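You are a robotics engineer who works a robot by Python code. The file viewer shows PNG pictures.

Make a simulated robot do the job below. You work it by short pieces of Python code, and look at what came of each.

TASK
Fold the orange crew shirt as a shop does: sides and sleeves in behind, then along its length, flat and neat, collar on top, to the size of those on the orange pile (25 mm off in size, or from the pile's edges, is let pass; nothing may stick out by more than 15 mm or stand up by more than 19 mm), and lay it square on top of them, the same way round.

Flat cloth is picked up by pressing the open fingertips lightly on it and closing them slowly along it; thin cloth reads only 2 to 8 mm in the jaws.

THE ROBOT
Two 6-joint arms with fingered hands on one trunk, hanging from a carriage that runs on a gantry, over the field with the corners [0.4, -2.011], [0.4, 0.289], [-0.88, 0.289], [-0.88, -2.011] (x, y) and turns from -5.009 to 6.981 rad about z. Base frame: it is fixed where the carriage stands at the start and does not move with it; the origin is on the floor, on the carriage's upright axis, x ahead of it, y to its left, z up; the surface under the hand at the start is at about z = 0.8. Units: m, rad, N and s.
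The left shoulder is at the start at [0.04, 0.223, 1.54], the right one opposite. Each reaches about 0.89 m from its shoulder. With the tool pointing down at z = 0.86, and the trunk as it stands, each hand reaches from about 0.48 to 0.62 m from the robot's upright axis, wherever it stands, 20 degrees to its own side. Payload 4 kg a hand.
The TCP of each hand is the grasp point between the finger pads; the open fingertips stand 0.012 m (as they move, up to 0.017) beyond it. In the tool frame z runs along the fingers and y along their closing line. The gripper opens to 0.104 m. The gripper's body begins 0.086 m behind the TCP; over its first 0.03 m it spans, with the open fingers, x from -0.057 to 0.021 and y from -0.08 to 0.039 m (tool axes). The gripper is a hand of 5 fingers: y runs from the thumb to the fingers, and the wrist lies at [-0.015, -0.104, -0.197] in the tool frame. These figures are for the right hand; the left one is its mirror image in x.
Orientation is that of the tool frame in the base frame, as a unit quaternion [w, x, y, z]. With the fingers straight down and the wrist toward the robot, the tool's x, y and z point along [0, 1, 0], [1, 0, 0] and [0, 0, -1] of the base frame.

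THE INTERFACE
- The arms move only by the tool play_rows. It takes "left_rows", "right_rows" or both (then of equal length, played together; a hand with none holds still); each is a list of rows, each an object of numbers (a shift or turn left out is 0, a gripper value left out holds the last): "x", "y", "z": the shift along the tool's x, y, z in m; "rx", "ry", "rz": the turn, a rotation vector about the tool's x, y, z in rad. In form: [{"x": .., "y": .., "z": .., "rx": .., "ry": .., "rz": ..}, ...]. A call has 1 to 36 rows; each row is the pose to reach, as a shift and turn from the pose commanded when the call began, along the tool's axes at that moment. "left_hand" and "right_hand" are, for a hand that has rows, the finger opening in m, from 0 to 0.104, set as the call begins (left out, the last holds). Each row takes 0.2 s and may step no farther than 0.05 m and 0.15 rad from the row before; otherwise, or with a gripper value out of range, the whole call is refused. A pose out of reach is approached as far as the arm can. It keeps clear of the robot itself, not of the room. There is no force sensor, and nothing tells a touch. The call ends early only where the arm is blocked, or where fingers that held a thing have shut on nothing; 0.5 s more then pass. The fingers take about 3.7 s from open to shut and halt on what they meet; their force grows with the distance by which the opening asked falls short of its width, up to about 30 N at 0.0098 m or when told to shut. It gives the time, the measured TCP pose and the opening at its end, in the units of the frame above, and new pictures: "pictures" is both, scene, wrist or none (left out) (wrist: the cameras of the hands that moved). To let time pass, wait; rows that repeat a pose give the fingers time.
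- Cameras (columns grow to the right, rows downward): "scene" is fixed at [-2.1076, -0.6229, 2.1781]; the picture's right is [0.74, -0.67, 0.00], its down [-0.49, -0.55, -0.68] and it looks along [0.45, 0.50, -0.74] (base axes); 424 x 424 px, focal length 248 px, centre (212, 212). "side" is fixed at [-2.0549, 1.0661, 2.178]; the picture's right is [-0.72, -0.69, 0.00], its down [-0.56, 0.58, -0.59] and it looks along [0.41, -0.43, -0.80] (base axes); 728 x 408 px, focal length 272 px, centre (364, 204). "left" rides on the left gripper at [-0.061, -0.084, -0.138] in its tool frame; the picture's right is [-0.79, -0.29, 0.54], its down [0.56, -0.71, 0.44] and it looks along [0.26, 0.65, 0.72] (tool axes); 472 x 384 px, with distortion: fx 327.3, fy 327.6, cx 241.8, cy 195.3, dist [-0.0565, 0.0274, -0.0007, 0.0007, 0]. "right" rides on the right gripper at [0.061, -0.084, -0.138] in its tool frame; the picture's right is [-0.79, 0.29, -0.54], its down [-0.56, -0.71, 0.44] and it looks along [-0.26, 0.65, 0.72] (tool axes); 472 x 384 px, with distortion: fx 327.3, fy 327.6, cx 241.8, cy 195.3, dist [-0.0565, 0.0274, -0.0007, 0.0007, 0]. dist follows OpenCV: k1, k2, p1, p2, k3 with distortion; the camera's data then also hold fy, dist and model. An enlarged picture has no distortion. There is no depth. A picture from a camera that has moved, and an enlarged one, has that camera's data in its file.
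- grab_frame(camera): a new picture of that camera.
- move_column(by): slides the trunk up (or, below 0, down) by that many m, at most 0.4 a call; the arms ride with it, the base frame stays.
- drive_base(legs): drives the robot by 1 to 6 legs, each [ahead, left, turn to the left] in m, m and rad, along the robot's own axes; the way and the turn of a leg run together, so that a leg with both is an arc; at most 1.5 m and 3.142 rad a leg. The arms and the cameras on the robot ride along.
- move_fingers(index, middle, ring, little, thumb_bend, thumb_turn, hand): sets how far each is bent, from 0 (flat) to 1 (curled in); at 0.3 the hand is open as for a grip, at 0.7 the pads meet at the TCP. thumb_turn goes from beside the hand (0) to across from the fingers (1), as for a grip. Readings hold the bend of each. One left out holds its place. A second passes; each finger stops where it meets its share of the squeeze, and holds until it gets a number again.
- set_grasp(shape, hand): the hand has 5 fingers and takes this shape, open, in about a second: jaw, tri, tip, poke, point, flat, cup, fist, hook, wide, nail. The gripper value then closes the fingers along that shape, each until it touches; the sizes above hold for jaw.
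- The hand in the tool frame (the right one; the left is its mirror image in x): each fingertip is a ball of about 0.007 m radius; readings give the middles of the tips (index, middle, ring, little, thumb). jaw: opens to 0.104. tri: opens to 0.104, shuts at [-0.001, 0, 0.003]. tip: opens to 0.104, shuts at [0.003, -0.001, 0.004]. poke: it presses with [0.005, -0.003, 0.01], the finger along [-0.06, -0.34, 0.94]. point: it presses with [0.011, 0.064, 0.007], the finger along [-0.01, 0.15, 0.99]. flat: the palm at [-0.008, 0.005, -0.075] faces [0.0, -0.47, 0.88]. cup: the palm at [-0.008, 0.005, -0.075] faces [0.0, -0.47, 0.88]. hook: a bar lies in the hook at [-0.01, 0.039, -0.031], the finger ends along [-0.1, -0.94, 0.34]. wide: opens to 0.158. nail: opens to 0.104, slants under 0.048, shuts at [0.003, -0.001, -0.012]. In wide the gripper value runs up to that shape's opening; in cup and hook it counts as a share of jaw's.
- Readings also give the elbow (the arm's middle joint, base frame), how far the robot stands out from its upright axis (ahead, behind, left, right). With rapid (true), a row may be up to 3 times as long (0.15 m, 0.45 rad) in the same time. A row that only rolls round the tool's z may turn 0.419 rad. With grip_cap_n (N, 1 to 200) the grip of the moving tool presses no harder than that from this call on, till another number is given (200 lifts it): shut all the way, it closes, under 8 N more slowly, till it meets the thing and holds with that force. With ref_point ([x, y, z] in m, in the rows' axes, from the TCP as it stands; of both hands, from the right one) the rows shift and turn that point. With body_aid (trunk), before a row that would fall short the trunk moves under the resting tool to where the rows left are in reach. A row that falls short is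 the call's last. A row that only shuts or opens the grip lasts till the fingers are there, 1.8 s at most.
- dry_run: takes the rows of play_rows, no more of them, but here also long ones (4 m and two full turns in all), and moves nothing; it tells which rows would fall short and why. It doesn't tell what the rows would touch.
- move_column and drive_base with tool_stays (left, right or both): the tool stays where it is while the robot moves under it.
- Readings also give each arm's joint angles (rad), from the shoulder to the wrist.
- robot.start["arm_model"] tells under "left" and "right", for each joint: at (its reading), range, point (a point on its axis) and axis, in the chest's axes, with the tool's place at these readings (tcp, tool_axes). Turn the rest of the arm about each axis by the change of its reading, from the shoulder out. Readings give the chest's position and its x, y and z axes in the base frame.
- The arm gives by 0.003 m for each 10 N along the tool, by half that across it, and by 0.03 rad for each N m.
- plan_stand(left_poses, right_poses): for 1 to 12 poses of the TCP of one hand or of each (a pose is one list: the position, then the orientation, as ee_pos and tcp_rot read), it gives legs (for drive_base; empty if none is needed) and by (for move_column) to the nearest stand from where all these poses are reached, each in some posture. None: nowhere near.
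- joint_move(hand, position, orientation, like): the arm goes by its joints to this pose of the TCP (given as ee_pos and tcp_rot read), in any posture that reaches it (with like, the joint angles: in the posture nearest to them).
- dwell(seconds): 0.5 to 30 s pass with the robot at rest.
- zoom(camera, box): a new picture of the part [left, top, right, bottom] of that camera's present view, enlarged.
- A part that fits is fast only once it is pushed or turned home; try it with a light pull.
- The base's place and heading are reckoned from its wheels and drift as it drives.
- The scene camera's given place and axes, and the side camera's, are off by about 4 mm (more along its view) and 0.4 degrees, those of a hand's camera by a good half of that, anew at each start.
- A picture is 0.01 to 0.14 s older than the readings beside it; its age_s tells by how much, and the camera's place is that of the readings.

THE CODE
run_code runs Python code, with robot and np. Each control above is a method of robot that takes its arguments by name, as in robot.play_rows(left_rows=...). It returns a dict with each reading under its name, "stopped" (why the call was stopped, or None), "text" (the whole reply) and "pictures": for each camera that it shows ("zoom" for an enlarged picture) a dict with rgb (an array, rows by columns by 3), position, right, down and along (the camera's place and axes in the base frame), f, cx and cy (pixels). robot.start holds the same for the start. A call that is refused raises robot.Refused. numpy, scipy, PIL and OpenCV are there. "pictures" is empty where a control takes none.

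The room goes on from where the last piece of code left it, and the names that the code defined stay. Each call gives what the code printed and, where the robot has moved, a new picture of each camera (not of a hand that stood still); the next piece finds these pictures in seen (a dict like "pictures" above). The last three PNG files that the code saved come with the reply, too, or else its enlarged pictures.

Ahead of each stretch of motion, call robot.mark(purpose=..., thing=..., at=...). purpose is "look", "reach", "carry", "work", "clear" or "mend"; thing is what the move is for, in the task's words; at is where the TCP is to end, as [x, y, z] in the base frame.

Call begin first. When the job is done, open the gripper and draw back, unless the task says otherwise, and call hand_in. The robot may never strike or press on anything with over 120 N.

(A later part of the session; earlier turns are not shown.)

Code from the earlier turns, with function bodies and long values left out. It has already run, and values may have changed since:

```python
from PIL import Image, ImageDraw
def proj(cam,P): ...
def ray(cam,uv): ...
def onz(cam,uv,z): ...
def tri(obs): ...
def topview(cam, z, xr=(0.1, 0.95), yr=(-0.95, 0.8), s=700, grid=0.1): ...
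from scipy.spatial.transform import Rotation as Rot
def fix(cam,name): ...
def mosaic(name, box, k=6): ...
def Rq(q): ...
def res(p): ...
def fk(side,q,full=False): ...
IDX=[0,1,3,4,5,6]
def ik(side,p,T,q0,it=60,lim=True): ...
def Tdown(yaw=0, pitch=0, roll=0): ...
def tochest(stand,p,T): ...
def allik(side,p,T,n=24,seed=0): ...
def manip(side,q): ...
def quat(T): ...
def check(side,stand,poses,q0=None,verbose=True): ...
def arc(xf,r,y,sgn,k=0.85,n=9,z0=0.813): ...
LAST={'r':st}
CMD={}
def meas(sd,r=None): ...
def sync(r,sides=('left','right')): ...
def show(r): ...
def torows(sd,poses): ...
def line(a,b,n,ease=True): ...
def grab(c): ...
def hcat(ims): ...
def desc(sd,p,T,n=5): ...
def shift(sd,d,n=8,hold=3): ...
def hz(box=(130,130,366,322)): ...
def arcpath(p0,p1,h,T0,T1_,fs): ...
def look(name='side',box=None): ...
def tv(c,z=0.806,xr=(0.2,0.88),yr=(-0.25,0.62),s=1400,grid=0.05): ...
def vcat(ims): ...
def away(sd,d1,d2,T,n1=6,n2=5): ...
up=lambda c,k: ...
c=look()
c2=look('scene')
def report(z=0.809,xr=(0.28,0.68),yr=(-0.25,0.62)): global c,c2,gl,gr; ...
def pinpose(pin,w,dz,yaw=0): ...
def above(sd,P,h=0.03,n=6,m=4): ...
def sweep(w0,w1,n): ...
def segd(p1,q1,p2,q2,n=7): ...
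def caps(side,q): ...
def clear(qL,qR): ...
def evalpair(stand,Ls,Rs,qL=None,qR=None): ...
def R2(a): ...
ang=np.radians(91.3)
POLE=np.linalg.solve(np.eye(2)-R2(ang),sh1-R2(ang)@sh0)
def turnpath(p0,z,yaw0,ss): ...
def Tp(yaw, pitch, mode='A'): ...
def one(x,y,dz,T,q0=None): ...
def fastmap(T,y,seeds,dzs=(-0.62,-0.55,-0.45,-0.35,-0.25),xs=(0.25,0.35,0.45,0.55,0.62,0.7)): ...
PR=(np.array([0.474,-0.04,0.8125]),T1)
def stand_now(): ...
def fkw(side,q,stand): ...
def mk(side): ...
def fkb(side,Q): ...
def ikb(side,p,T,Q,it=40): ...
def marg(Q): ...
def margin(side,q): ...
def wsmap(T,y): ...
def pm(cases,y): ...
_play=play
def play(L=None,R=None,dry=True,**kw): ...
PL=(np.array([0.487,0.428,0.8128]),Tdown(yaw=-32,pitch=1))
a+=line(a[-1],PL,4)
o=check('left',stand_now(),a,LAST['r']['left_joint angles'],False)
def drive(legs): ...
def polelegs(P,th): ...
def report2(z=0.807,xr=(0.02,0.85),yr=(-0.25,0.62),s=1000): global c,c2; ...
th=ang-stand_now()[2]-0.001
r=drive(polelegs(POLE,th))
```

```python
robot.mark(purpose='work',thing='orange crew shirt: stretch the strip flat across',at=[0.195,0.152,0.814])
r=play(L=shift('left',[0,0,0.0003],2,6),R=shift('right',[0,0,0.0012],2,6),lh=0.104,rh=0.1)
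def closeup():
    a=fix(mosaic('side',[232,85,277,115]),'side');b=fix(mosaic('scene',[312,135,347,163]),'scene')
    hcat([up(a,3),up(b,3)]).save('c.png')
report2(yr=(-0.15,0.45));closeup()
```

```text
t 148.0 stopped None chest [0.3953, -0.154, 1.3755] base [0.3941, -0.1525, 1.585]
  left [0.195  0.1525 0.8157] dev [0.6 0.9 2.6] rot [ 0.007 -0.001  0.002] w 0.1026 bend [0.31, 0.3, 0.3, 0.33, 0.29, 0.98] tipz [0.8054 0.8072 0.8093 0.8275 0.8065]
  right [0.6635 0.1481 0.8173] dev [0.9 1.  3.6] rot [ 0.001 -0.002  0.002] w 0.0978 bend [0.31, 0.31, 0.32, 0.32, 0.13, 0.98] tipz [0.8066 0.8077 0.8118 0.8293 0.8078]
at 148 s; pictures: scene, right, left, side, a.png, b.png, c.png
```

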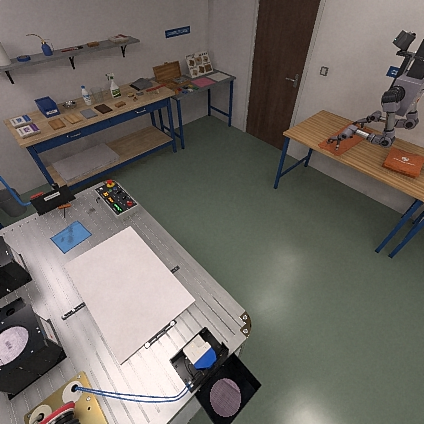

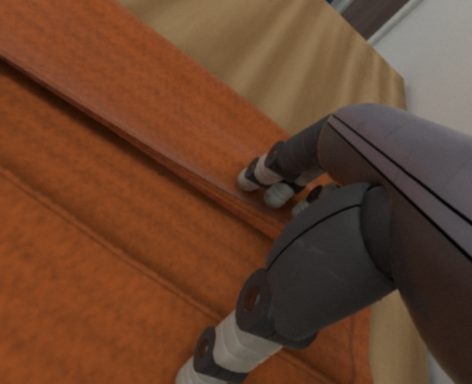

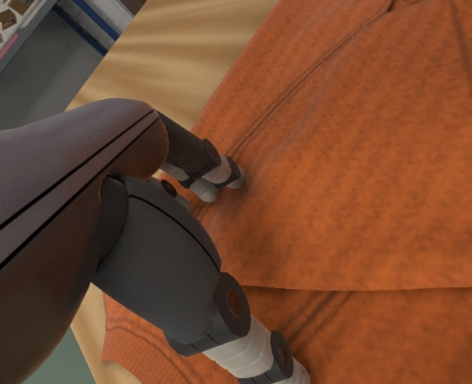

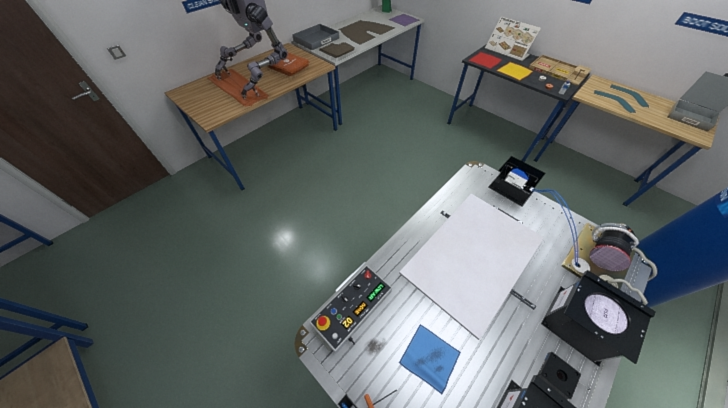

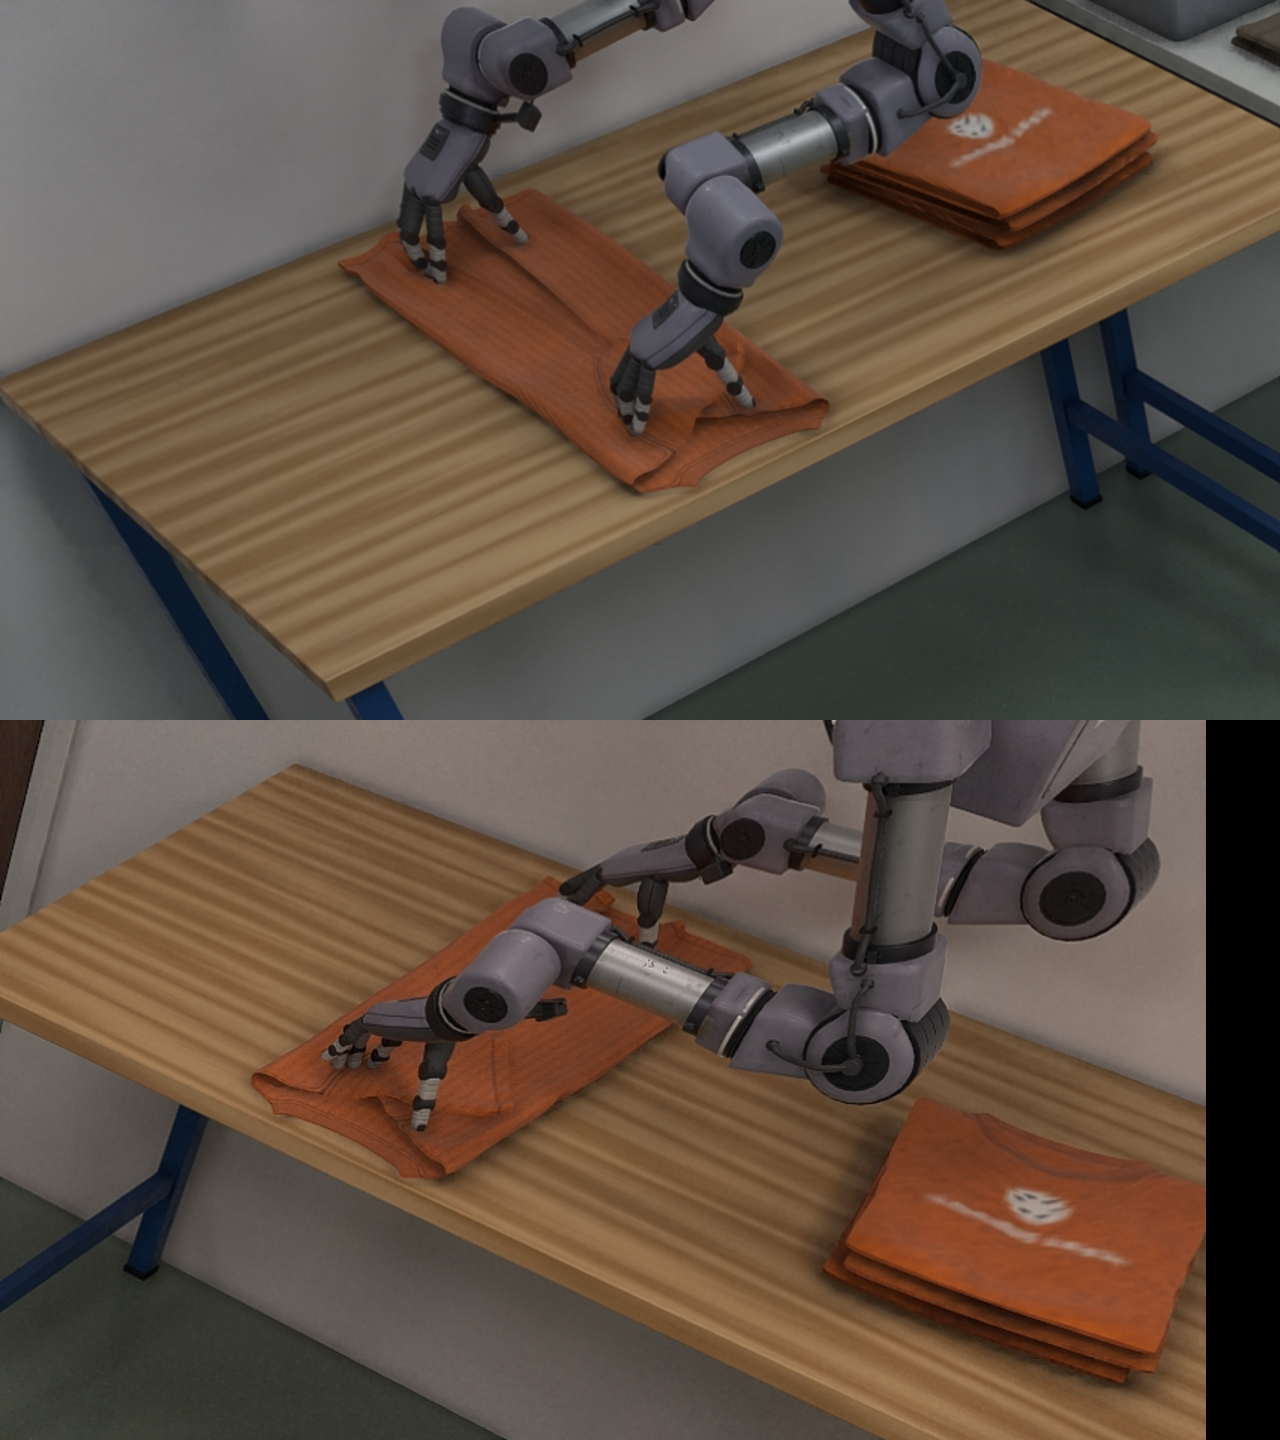

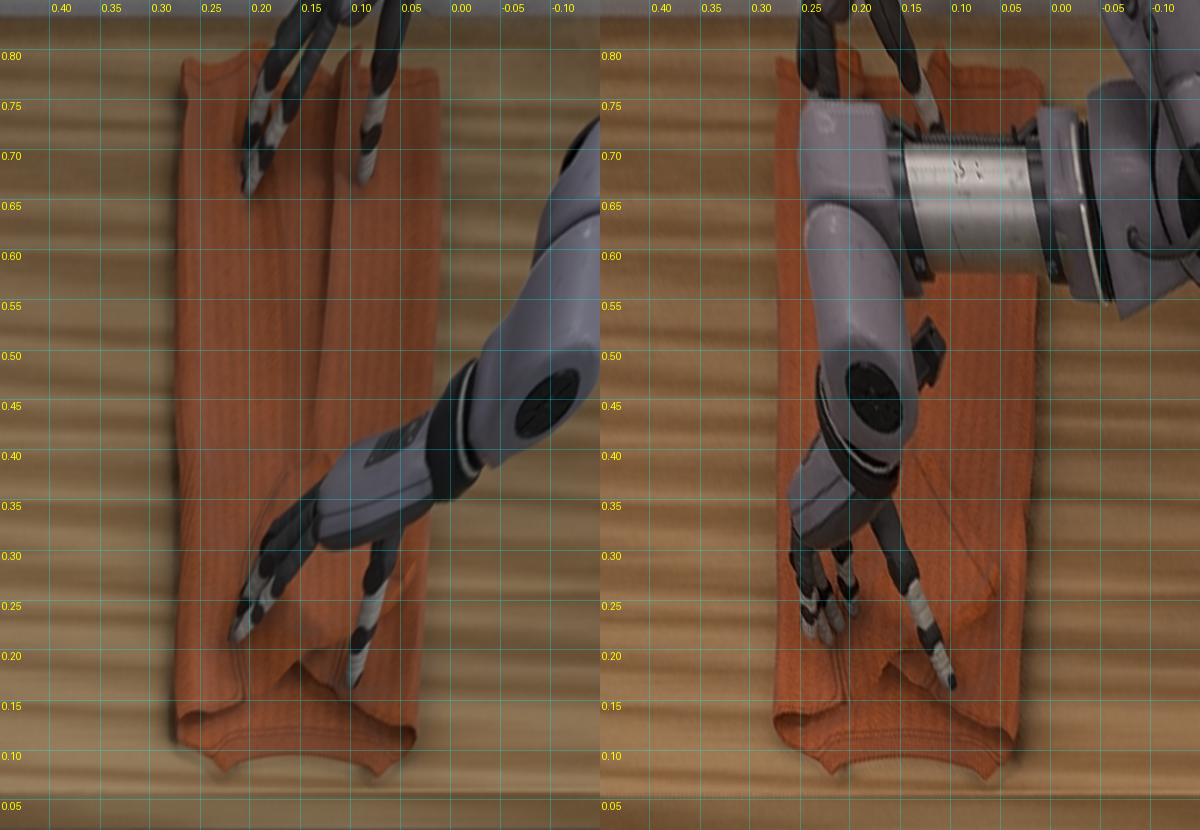

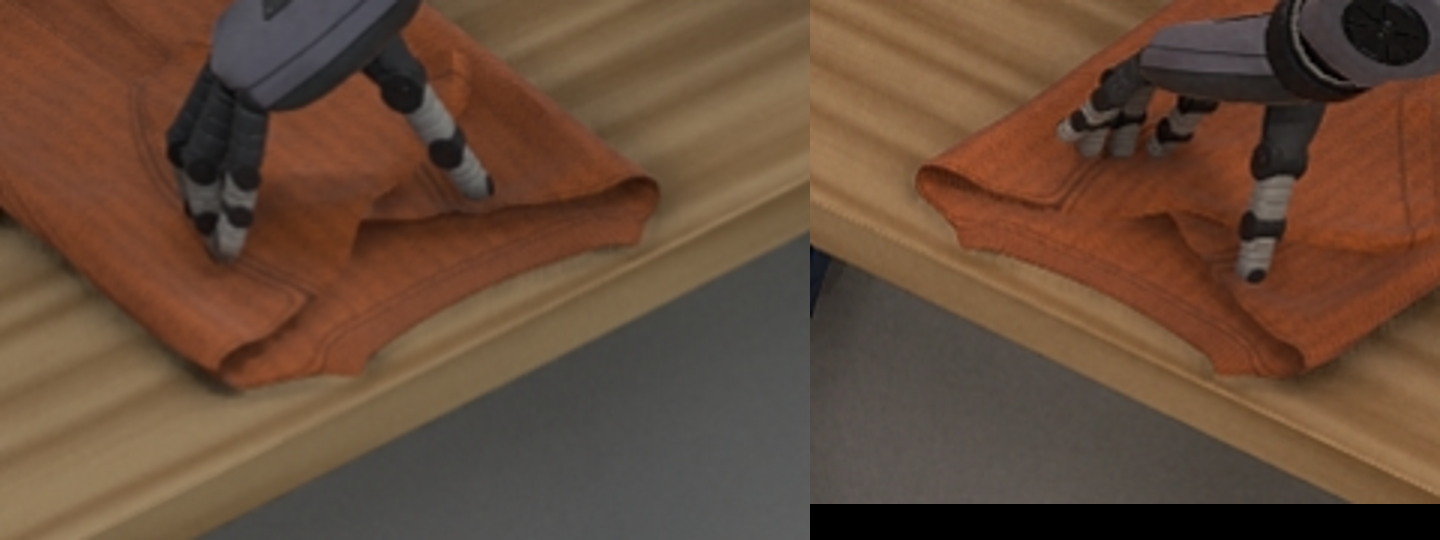

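```python
SG={'left':1,'right':-1}
def TB(sd,toe,pitch=0,head=0,mode=None):
    mode=mode or('B' if pitch<0 else 'A')
    return Rot.from_euler('z',head,degrees=True).as_matrix()@Tp(-SG[sd]*toe,pitch,mode)
QB={'left':[0,0.3,0,1.6,-2.6,0.9,2.6],'right':[0,0.3,0,1.6,-2.6,0.9,2.6]}
for sd in SG:
    print(sd,[q[IDX].round(2) for q in allik(sd,np.array([0.58,0.095*SG[sd],-0.5]),TB(sd,33),n=30)],LAST['r'][sd+'_joint angles'])
```

```text
left [array([ 0.37, -0.  ,  1.25, -2.76,  1.09,  2.48]), array([ 0.36, -0.27,  1.35,  0.08, -1.16, -0.56])] [-0.456, -0.07, 0.0, 2.065, 0.342, -1.061, -0.691]
right [array([ 0.37, -0.  ,  1.25, -2.76,  1.09,  2.48]), array([ 0.36, -0.27,  1.35,  0.08, -1.16, -0.56])] [-0.557, 0.012, 0.0, 2.047, 0.007, -0.827, 0.005]
at 148 s; pictures: none, as the robot has not moved
```

```python
qB=np.array([0.37,0,0,1.25,-2.76,1.09,2.48])
CZ=1.3755;YC=0.143
stF=(0.135,YC,0,CZ)
TOE=35
def pair(x,z,half,toe,pitch,yc=YC):
    return [(np.array([x,yc+SG[sd]*half,z]),TB(sd,toe,pitch)) for sd in('left','right')]
def ev(stand,seq,q=qB,v=False):
    e,oL,oR=evalpair(stand,[s_[0] for s_ in seq],[s_[1] for s_ in seq],q,q)
    if v:
        for s_,o in zip(seq,oL):print(s_[0][0].round(3),'e%.3f m%.2f s%.3f'%o[:3],o[3][IDX].round(2),o[4].round(2))
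    print('err %.4f margin %.2f sv %.3f clear %.3f'%e);return oL[-1][3]
XF=0.442;r0=0.29
seq=[pair(XF+r0*np.cos(f),0.813+r0*0.98*np.sin(f),0.097,TOE,20*f/np.pi) for f in np.radians(np.linspace(0,66,6))]
q1=ev(stF,seq,v=True)
seq=[pair(XF+r0*np.cos(f),0.82+r0*0.96*np.sin(f),0.097,TOE,20*f/np.pi) for f in np.radians(np.linspace(114,180,6))]
q2=ev((stF[0]-0.24,YC,0,CZ),seq,q1,True)
# posture change
for sd in SG:
    qa=np.array(LAST['r'][sd+'_joint angles']);qb,_=ik(sd,np.array([0.58,0.097*SG[sd],-0.55]),TB(sd,TOE,1),qB)
    for s_ in np.linspace(0,1,7):
        q=qa+(qb-qa)*s_;p,T=fk(sd,q)
        other=np.array(LAST['r']['right_joint angles']) if sd=='left' else qb
        print(sd,p.round(3),T[:,2].round(2),'m%.2f'%margin(sd,q),'clear %.2f'%(clear(q,other) if sd=='left' else clear(other,q)))
```

```text
[0.732 0.24  0.813] e0.000 m0.20 s0.084 [ 0.46  0.    0.89 -2.66  0.85  2.3 ] [0.35 0.37 1.08]
[0.724 0.24  0.878] e0.000 m0.16 s0.113 [ 0.39  0.01  1.21 -2.71  1.06  2.42] [0.33 0.37 1.07]
[0.702 0.24  0.939] e0.000 m0.14 s0.132 [ 0.33  0.02  1.49 -2.72  1.25  2.51] [0.32 0.37 1.06]
[0.665 0.24  0.994] e0.000 m0.15 s0.134 [ 0.27  0.04  1.76 -2.71  1.41  2.6 ] [0.3  0.38 1.05]
[0.617 0.24  1.039] e0.000 m0.18 s0.116 [ 0.21  0.06  2.01 -2.68  1.55  2.69] [0.27 0.39 1.05]
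[0.56  0.24  1.073] e0.000 m0.22 s0.091 [ 0.12  0.1   2.25 -2.64  1.66  2.78] [0.25 0.4  1.04]
err 0.0001 margin 0.14 sv 0.084 clear 0.099
[0.324 0.24  1.074] e0.000 m0.21 s0.094 [ 0.08  0.15  2.25 -2.58  1.52  2.8 ] [-0.01  0.42  1.04]
[0.267 0.24  1.042] e0.000 m0.15 s0.085 [-0.17  0.19  2.37 -2.56  1.35  2.77] [-0.09  0.43  1.04]
[0.219 0.24  0.997] e0.000 m0.14 s0.088 [-0.43  0.21  2.37 -2.54  1.09  2.66] [-0.18  0.44  1.06]
[0.182 0.24  0.944] e0.000 m0.26 s0.088 [-0.63  0.17  2.25 -2.44  0.82  2.42] [-0.24  0.42  1.08]
[0.16  0.24  0.884] e0.000 m0.25 s0.062 [-0.71  0.09  2.04 -2.21  0.62  2.03] [-0.27  0.4   1.1 ]
[0.152 0.24  0.82 ] e0.000 m0.17 s0.054 [-0.69  0.    1.76 -1.88  0.53  1.56] [-0.26  0.37  1.09]
err 0.0000 margin 0.14 sv 0.054 clear 0.104
left [ 0.31   0.195 -0.559] [ 0.02 -0.01 -1.  ] m0.10 clear 0.31
left [ 0.41   0.282 -0.531] [ 0.2   0.22 -0.95] m0.13 clear 0.32
left [ 0.506  0.306 -0.455] [ 0.49  0.34 -0.8 ] m0.14 clear 0.32
left [ 0.583  0.248 -0.39 ] [ 0.74  0.23 -0.64] m0.16 clear 0.33
left [ 0.622  0.151 -0.392] [ 0.76 -0.02 -0.65] m0.17 clear 0.33
left [ 0.617  0.085 -0.463] [ 0.49 -0.15 -0.86] m0.18 clear 0.33
left [ 0.58   0.097 -0.55 ] [ 0.01 -0.01 -1.  ] m0.19 clear 0.33
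right [ 0.297 -0.273 -0.559] [ 0.02  0.   -1.  ] m0.18 clear 0.33
right [ 0.404 -0.316 -0.509] [ 0.32 -0.18 -0.93] m0.19 clear 0.31
right [ 0.497 -0.296 -0.445] [ 0.6  -0.21 -0.78] m0.20 clear 0.26
right [ 0.564 -0.223 -0.408] [ 0.74 -0.07 -0.67] m0.20 clear 0.21
right [ 0.599 -0.137 -0.425] [ 0.67  0.12 -0.73] m0.20 clear 0.15
right [ 0.6   -0.087 -0.485] [ 0.4   0.17 -0.9 ] m0.20 clear 0.09
right [ 0.58  -0.097 -0.55 ] [ 0.01  0.01 -1.  ] m0.19 clear 0.10
at 148 s; pictures: none, as the robot has not moved
```

```python
robot.mark(purpose='clear',thing='orange crew shirt: turned strip',at=[0.195,0.152,0.89])
r=play(L=line(CMD['left'],(CMD['left'][0]+[0,0.015,0.075],CMD['left'][1]),4),R=line(CMD['right'],(CMD['right'][0]+[0,0.015,0.075],CMD['right'][1]),4))
L7=grab('left');R7=grab('right')
def twistleg(x1,y1,h1):
    x,y,h,_=stand_now();th=h1-h;d=R2(-h)@np.array([x1-x,y1-y])
    if abs(th)<1e-4:return [d[0],d[1],th]
    V=np.array([[np.sin(th),-(1-np.cos(th))],[1-np.cos(th),np.sin(th)]])/th
    v_=np.linalg.solve(V,d);return [v_[0],v_[1],th]
robot.mark(purpose='reach',thing='orange crew shirt: hem corners',at=[0.70,0.24,0.89])
r=drive([twistleg(0.135,YC,0)]);sync(r)
L8=grab('left');R8=grab('right')
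for sd in SG:
    r=robot.joint_move(hand=sd,position=[0.685,YC+0.097*SG[sd],0.89],orientation=quat(TB(sd,TOE,1)),like=[0.3,0.02,0,1.4,-2.7,1.1,2.45]);sync(r);print(r[sd+'_joint angles'])
show(r);print(r['stands out'])
gl=grab('left');gr=grab('right')
hcat([topview(g,0.806,(0.55,0.88),(-0.05,0.35),1800,0.05) for g in(gl,gr)]).save('c.png')
report2(yr=(-0.15,0.45))
```

```text
t 149.4 stopped None chest [0.3953, -0.154, 1.3755] base [0.3941, -0.1526, 1.585]
  left [0.1942 0.1665 0.8907] dev [-0.2 -0.1  2.6] rot [ 0.007 -0.001  0.002] w 0.1026 bend [0.31, 0.3, 0.3, 0.33, 0.29, 0.98] tipz [0.8812 0.8822 0.8843 0.9025 0.8815]
  right [0.663  0.1628 0.8921] dev [0.4 0.7 3.4] rot [ 0.001 -0.002  0.002] w 0.0978 bend [0.31, 0.31, 0.32, 0.32, 0.13, 0.98] tipz [0.8814 0.8825 0.8866 0.9041 0.8826]
t 153.9 stopped None chest [0.1365, 0.1469, 1.3755] base [0.1342, 0.1446, -0.017]
  left [0.4645 0.3353 0.8906] dev [ 0.  -0.2  2.5] rot [-0.001 -0.007  0.   ] w 0.1026 bend [0.31, 0.3, 0.3, 0.33, 0.29, 0.98] tipz [0.8811 0.8821 0.8842 0.9024 0.8814]
  right [ 0.443  -0.1326  0.8919] dev [ 0.8 -0.4  3.2] rot [-0.003  0.001  0.003] w 0.0978 bend [0.31, 0.31, 0.32, 0.32, 0.13, 0.98] tipz [0.8811 0.8823 0.8864 0.9039 0.8824]
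[0.26, 0.028, 0.0, 1.447, -2.731, 1.159, 2.496]
[0.284, 0.002, 0.0, 1.407, -2.731, 1.162, 2.447]
t 162.6 stopped None chest [0.1364, 0.1471, 1.3759] base [0.1342, 0.1448, -0.017]
  left [0.6847 0.2399 0.89  ] dev [0. 0. 0.] rot [0. 0. 0.] w 0.1026 bend [0.31, 0.3, 0.3, 0.33, 0.29, 0.98] tipz [0.8811 0.8811 0.8831 0.9013 0.8811]
  right [0.685  0.0461 0.8903] dev [0. 0. 0.] rot [0. 0. 0.] w 0.0978 bend [0.31, 0.31, 0.32, 0.32, 0.13, 0.98] tipz [0.8796 0.8806 0.8846 0.902  0.8808]
[0.64, 0.09, 0.28, 0.28]
at 163 s; pictures: scene, right, left, side, c.png, a.png, b.png
```

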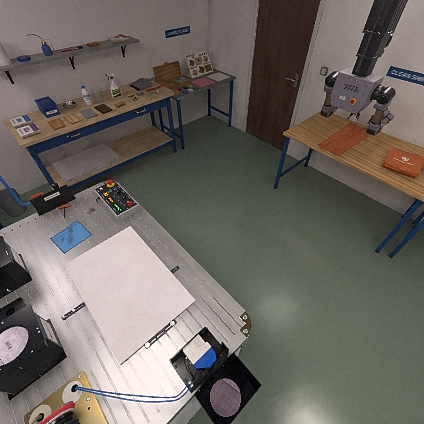

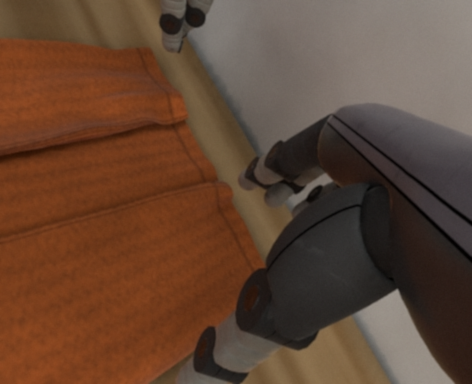

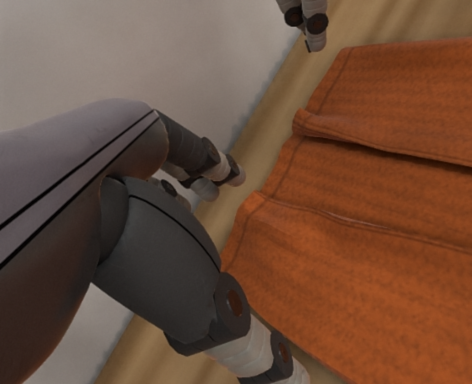

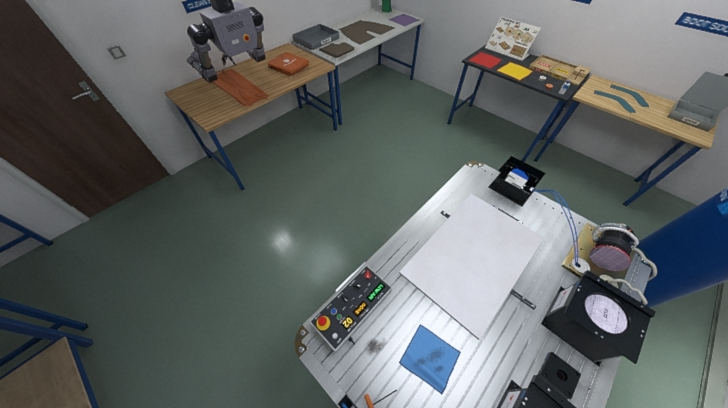

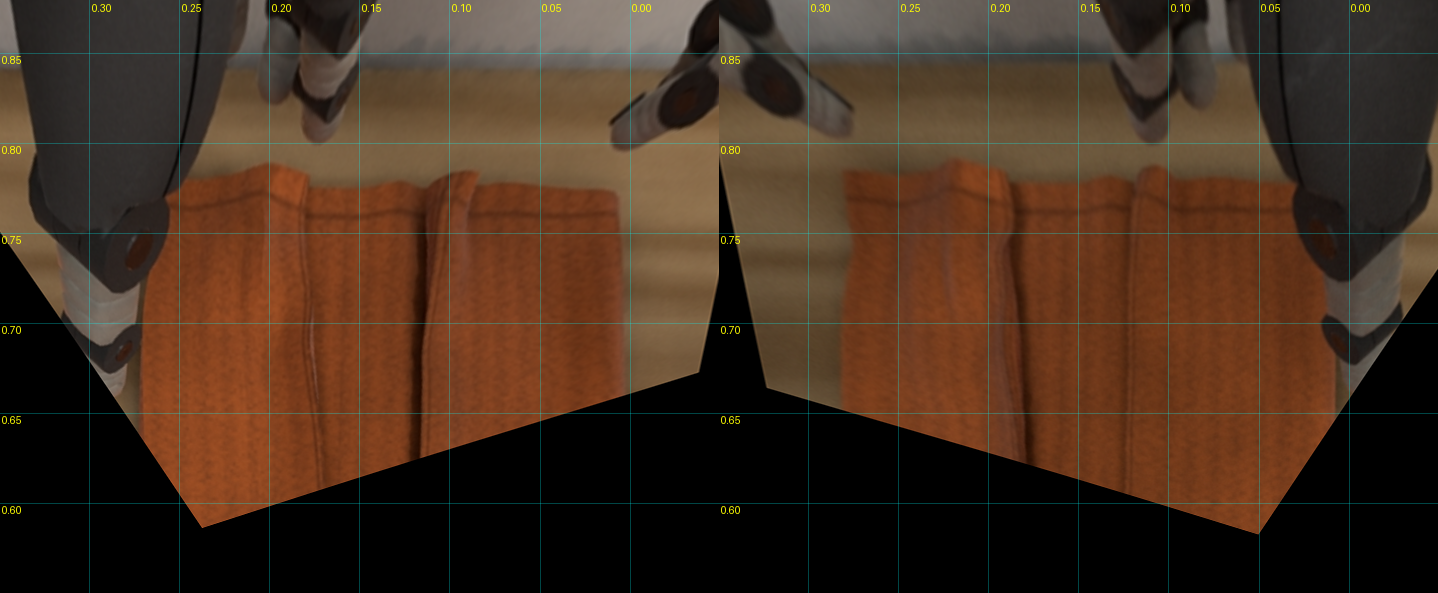

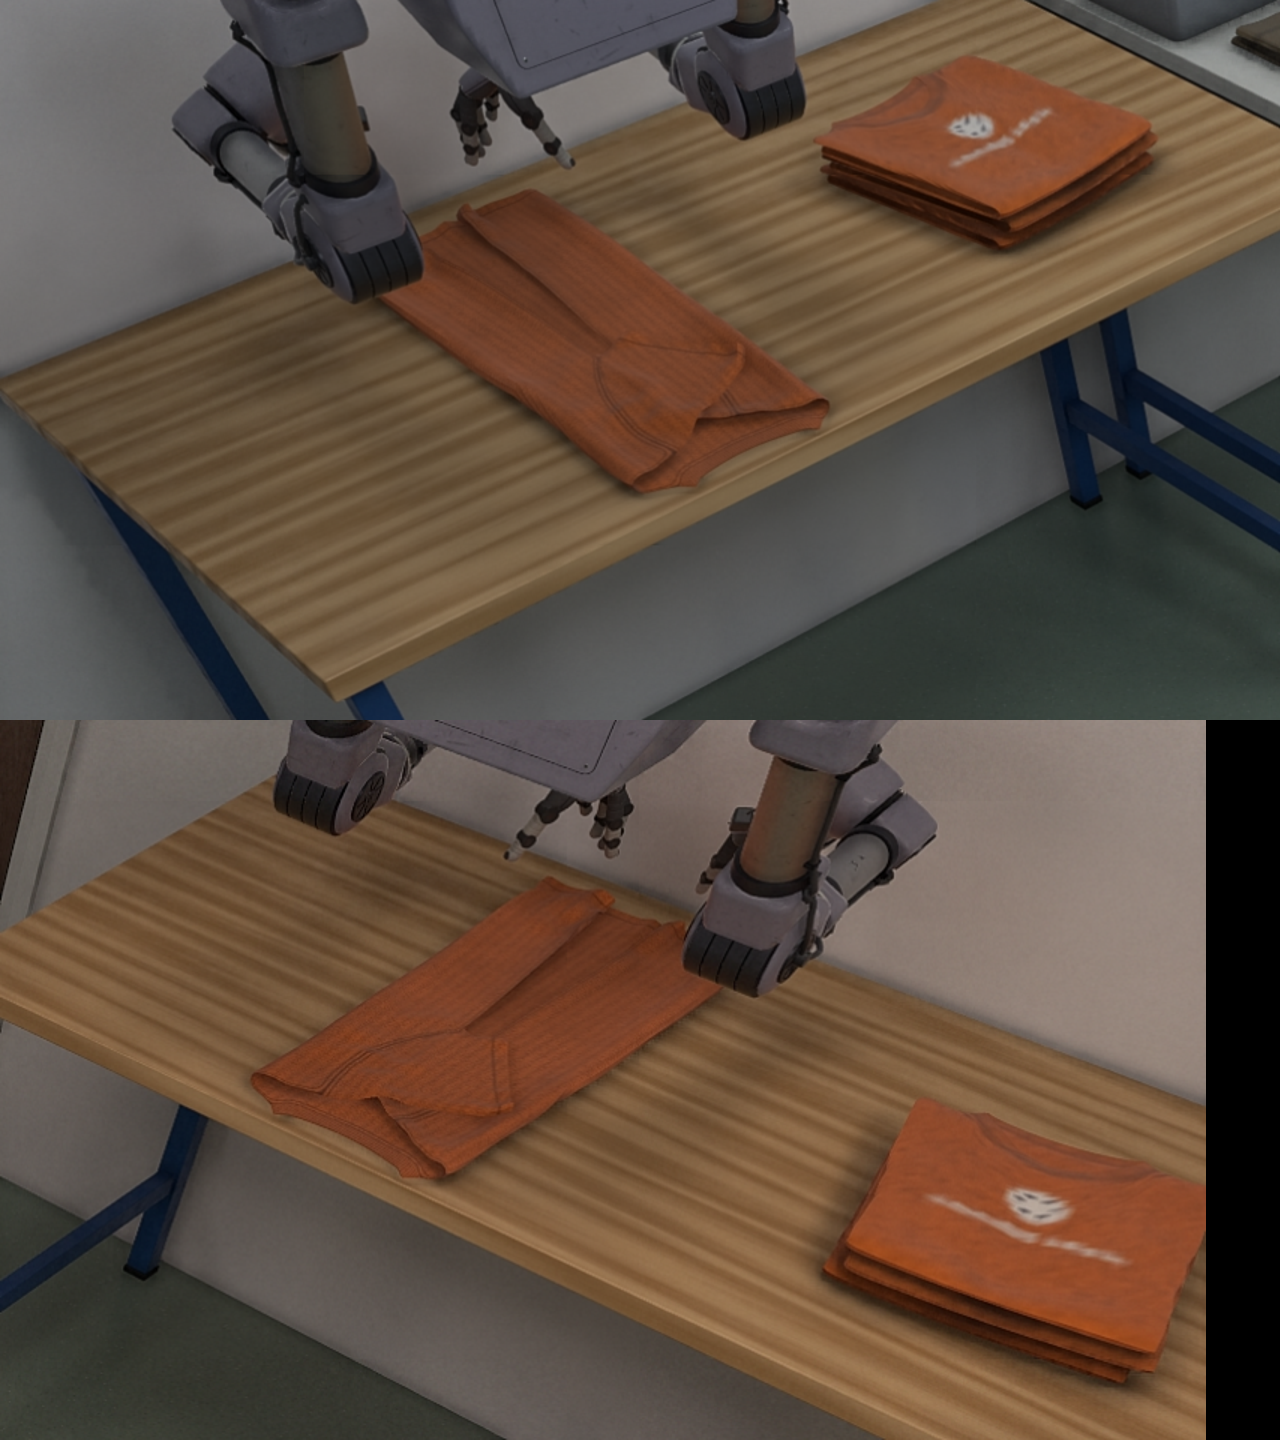

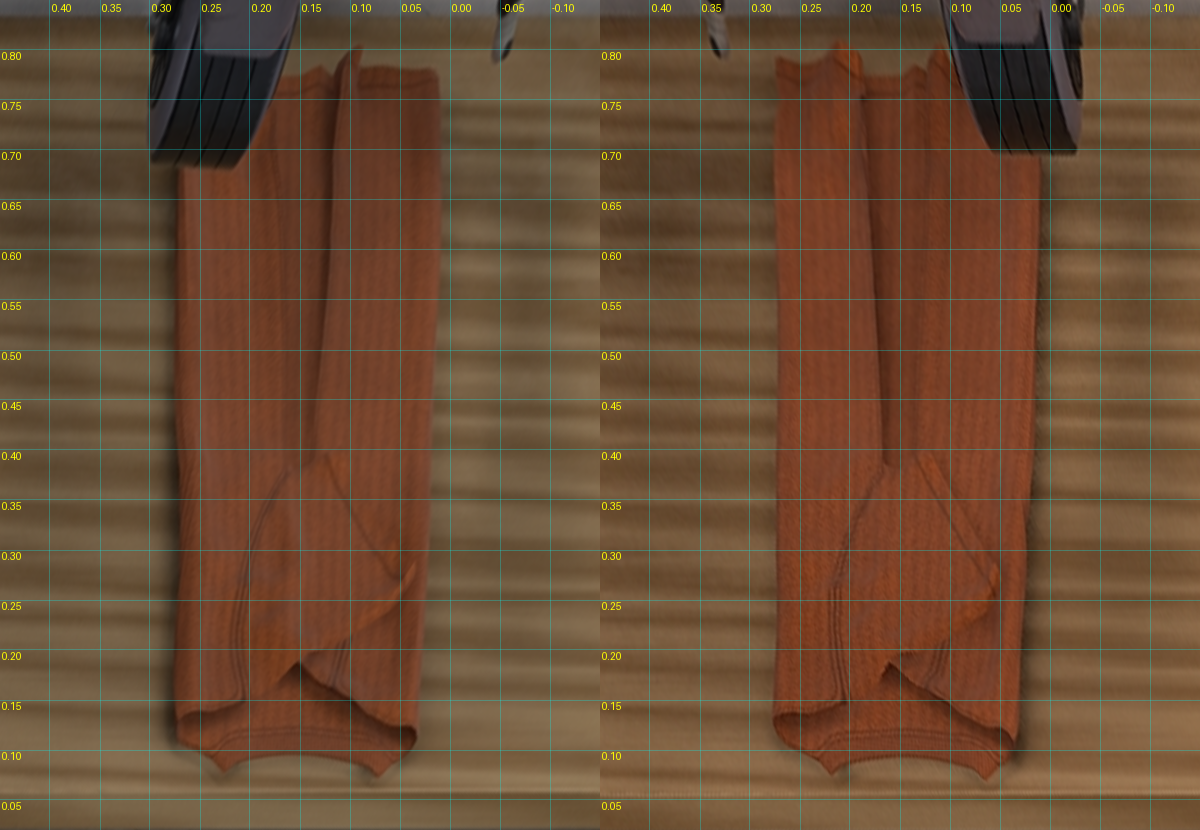

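```python
robot.mark(purpose='reach',thing='orange crew shirt: pinch the hem corners',at=[0.728,0.245,0.813])
YH=0.1405
P=pair(0.743,0.8128,0.094,TOE,1,YH)
r=play(L=above('left',P[0],0.025,9,4),R=above('right',P[1],0.025,9,4),lh=0.045,rh=0.045)
hz();Image.open('h.png').save('a.png')
r=play(L=shift('left',[-0.014,0.0095,0],8,3),R=shift('right',[-0.014,-0.0095,0],8,3),lh=0,rh=0)
print(r['left_fingertips'],r['right_fingertips'])
hz()
```

```text
t 165.7 stopped None chest [0.1365, 0.1471, 1.3761] base [0.1342, 0.1448, -0.017]
  left [0.7446 0.2342 0.8146] dev [ 1.6 -0.3  1.8] rot [-0.    -0.    -0.007] w 0.0449 bend [0.53, 0.53, 0.52, 0.53, 0.53, 1.0] tipz [0.8045 0.8035 0.8077 0.8201 0.8042]
  right [0.7441 0.0469 0.8159] dev [1.1 0.4 3.1] rot [ 0.004 -0.002 -0.   ] w 0.0453 bend [0.53, 0.53, 0.53, 0.52, 0.52, 1.0] tipz [0.8059 0.8048 0.809  0.8212 0.805 ]
t 168.4 stopped None chest [0.1369, 0.1471, 1.3759] base [0.1342, 0.1448, -0.017]
  left [0.731  0.243  0.8153] dev [ 2.  -1.   2.5] rot [-0.    -0.    -0.007] w 0.0 bend [0.68, 0.7, 0.72, 0.72, 0.7, 1.0] tipz [0.8036 0.8039 0.8085 0.8205 0.8052]
  right [0.7312 0.0375 0.8162] dev [2.2 0.5 3.4] rot [ 0.003 -0.004  0.001] w 0.0 bend [0.7, 0.71, 0.71, 0.72, 0.69, 1.0] tipz [0.8037 0.8048 0.8078 0.8213 0.8055]
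[[-0.0062, 0.0048, 0.0048], [0.0096, 0.0051, 0.0045], [0.0263, -0.0013, -0.0002], [0.0426, 0.0013, -0.0122], [0.0009, -0.0067, 0.003]] [[0.0058, 0.0054, 0.0056], [-0.0095, 0.0057, 0.0045], [-0.0256, 0.0013, 0.0014], [-0.0427, 0.0006, -0.0121], [-0.0003, -0.0114, 0.0034]]
at 168 s; pictures: scene, right, left, side, a.png, h.png
```

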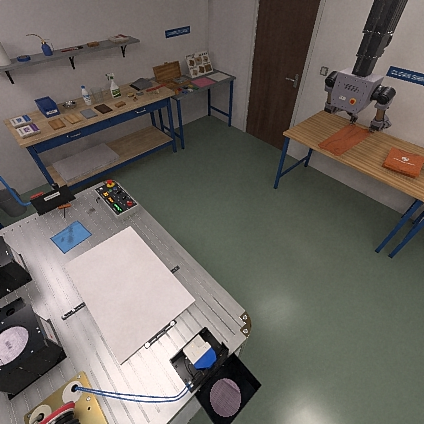

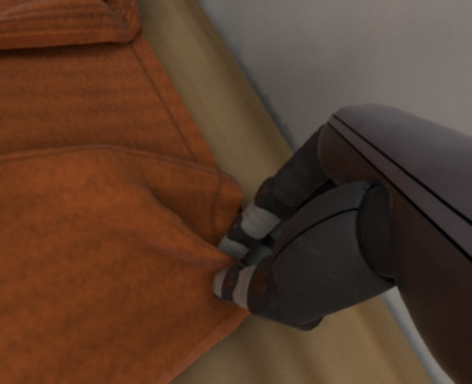

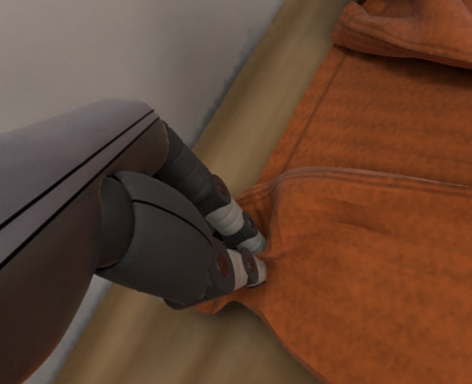

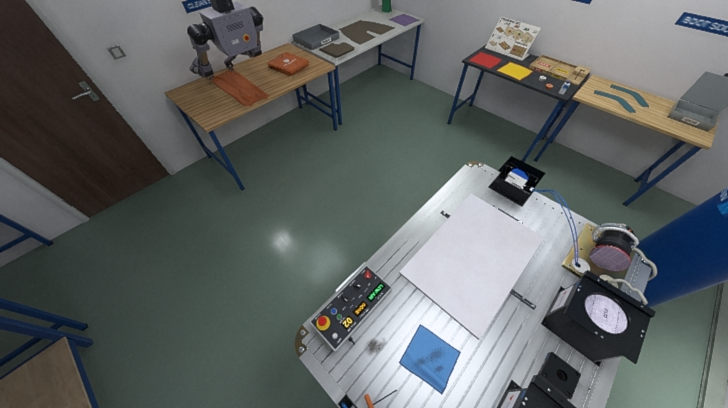

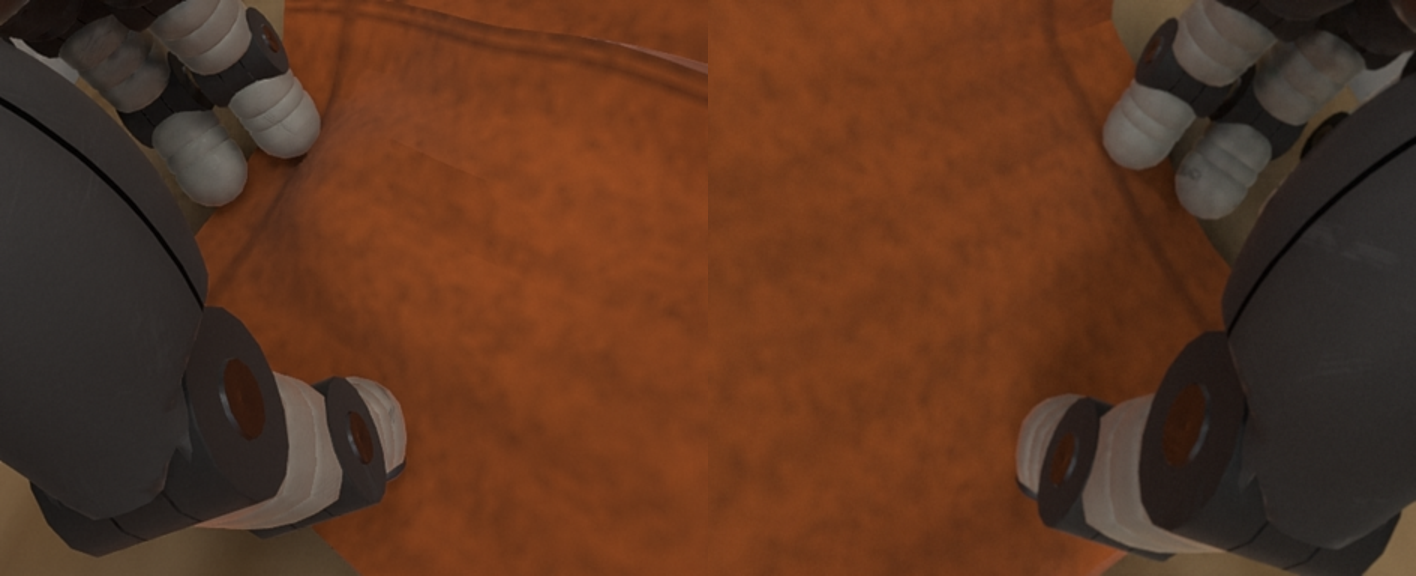

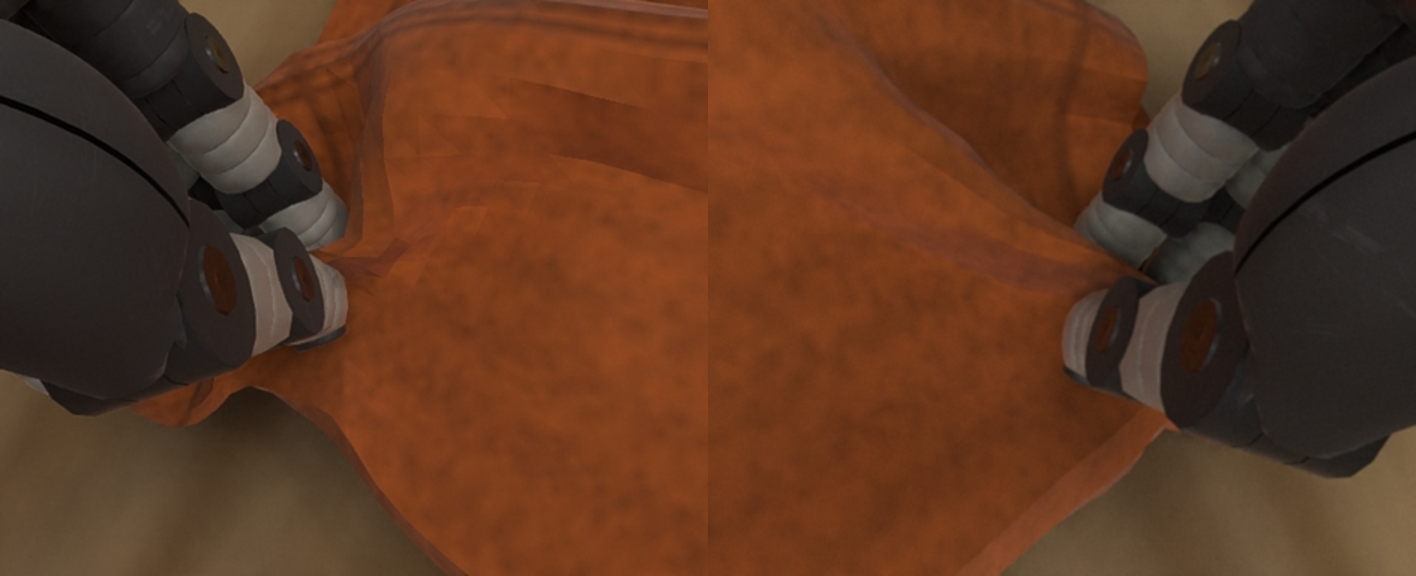

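```python
robot.mark(purpose='work',thing='orange crew shirt: fold along its length, hem to the shoulders',at=[0.15,0.257,0.835])
XF=0.445;r0=0.284;HALF=0.1025
def foldpose(fd,rr=None):
    f=np.radians(fd);rr=rr or r0
    return pair(XF+rr*np.cos(f),0.8128+0.005*f/np.pi+rr*0.97*np.sin(f),HALF,TOE,1+19*f/np.pi,YH+0.014*f/np.pi)
def playpairs(seq,**kw):return play(L=[s_[0] for s_ in seq],R=[s_[1] for s_ in seq],**kw)
r=playpairs([foldpose(f) for f in(2,5,9,13.5,18,22)])
hz();report2(yr=(-0.15,0.45))
```

```text
t 170.8 stopped None chest [0.1363, 0.1471, 1.3759] base [0.1342, 0.1448, -0.017]
  left [0.7084 0.245  0.9168] dev [0.1 0.3 0.2] rot [ 0.006  0.004 -0.006] w 0.0 bend [0.68, 0.7, 0.72, 0.72, 0.7, 1.0] tipz [0.9052 0.905  0.91   0.9222 0.9065]
  right [0.7089 0.0396 0.9162] dev [ 0.6 -0.1 -0.4] rot [ 0.001 -0.004 -0.001] w 0.0 bend [0.69, 0.7, 0.71, 0.72, 0.69, 1.0] tipz [0.9039 0.9051 0.9083 0.9214 0.9057]
at 171 s; pictures: scene, right, left, side, h.png, a.png, b.png
```

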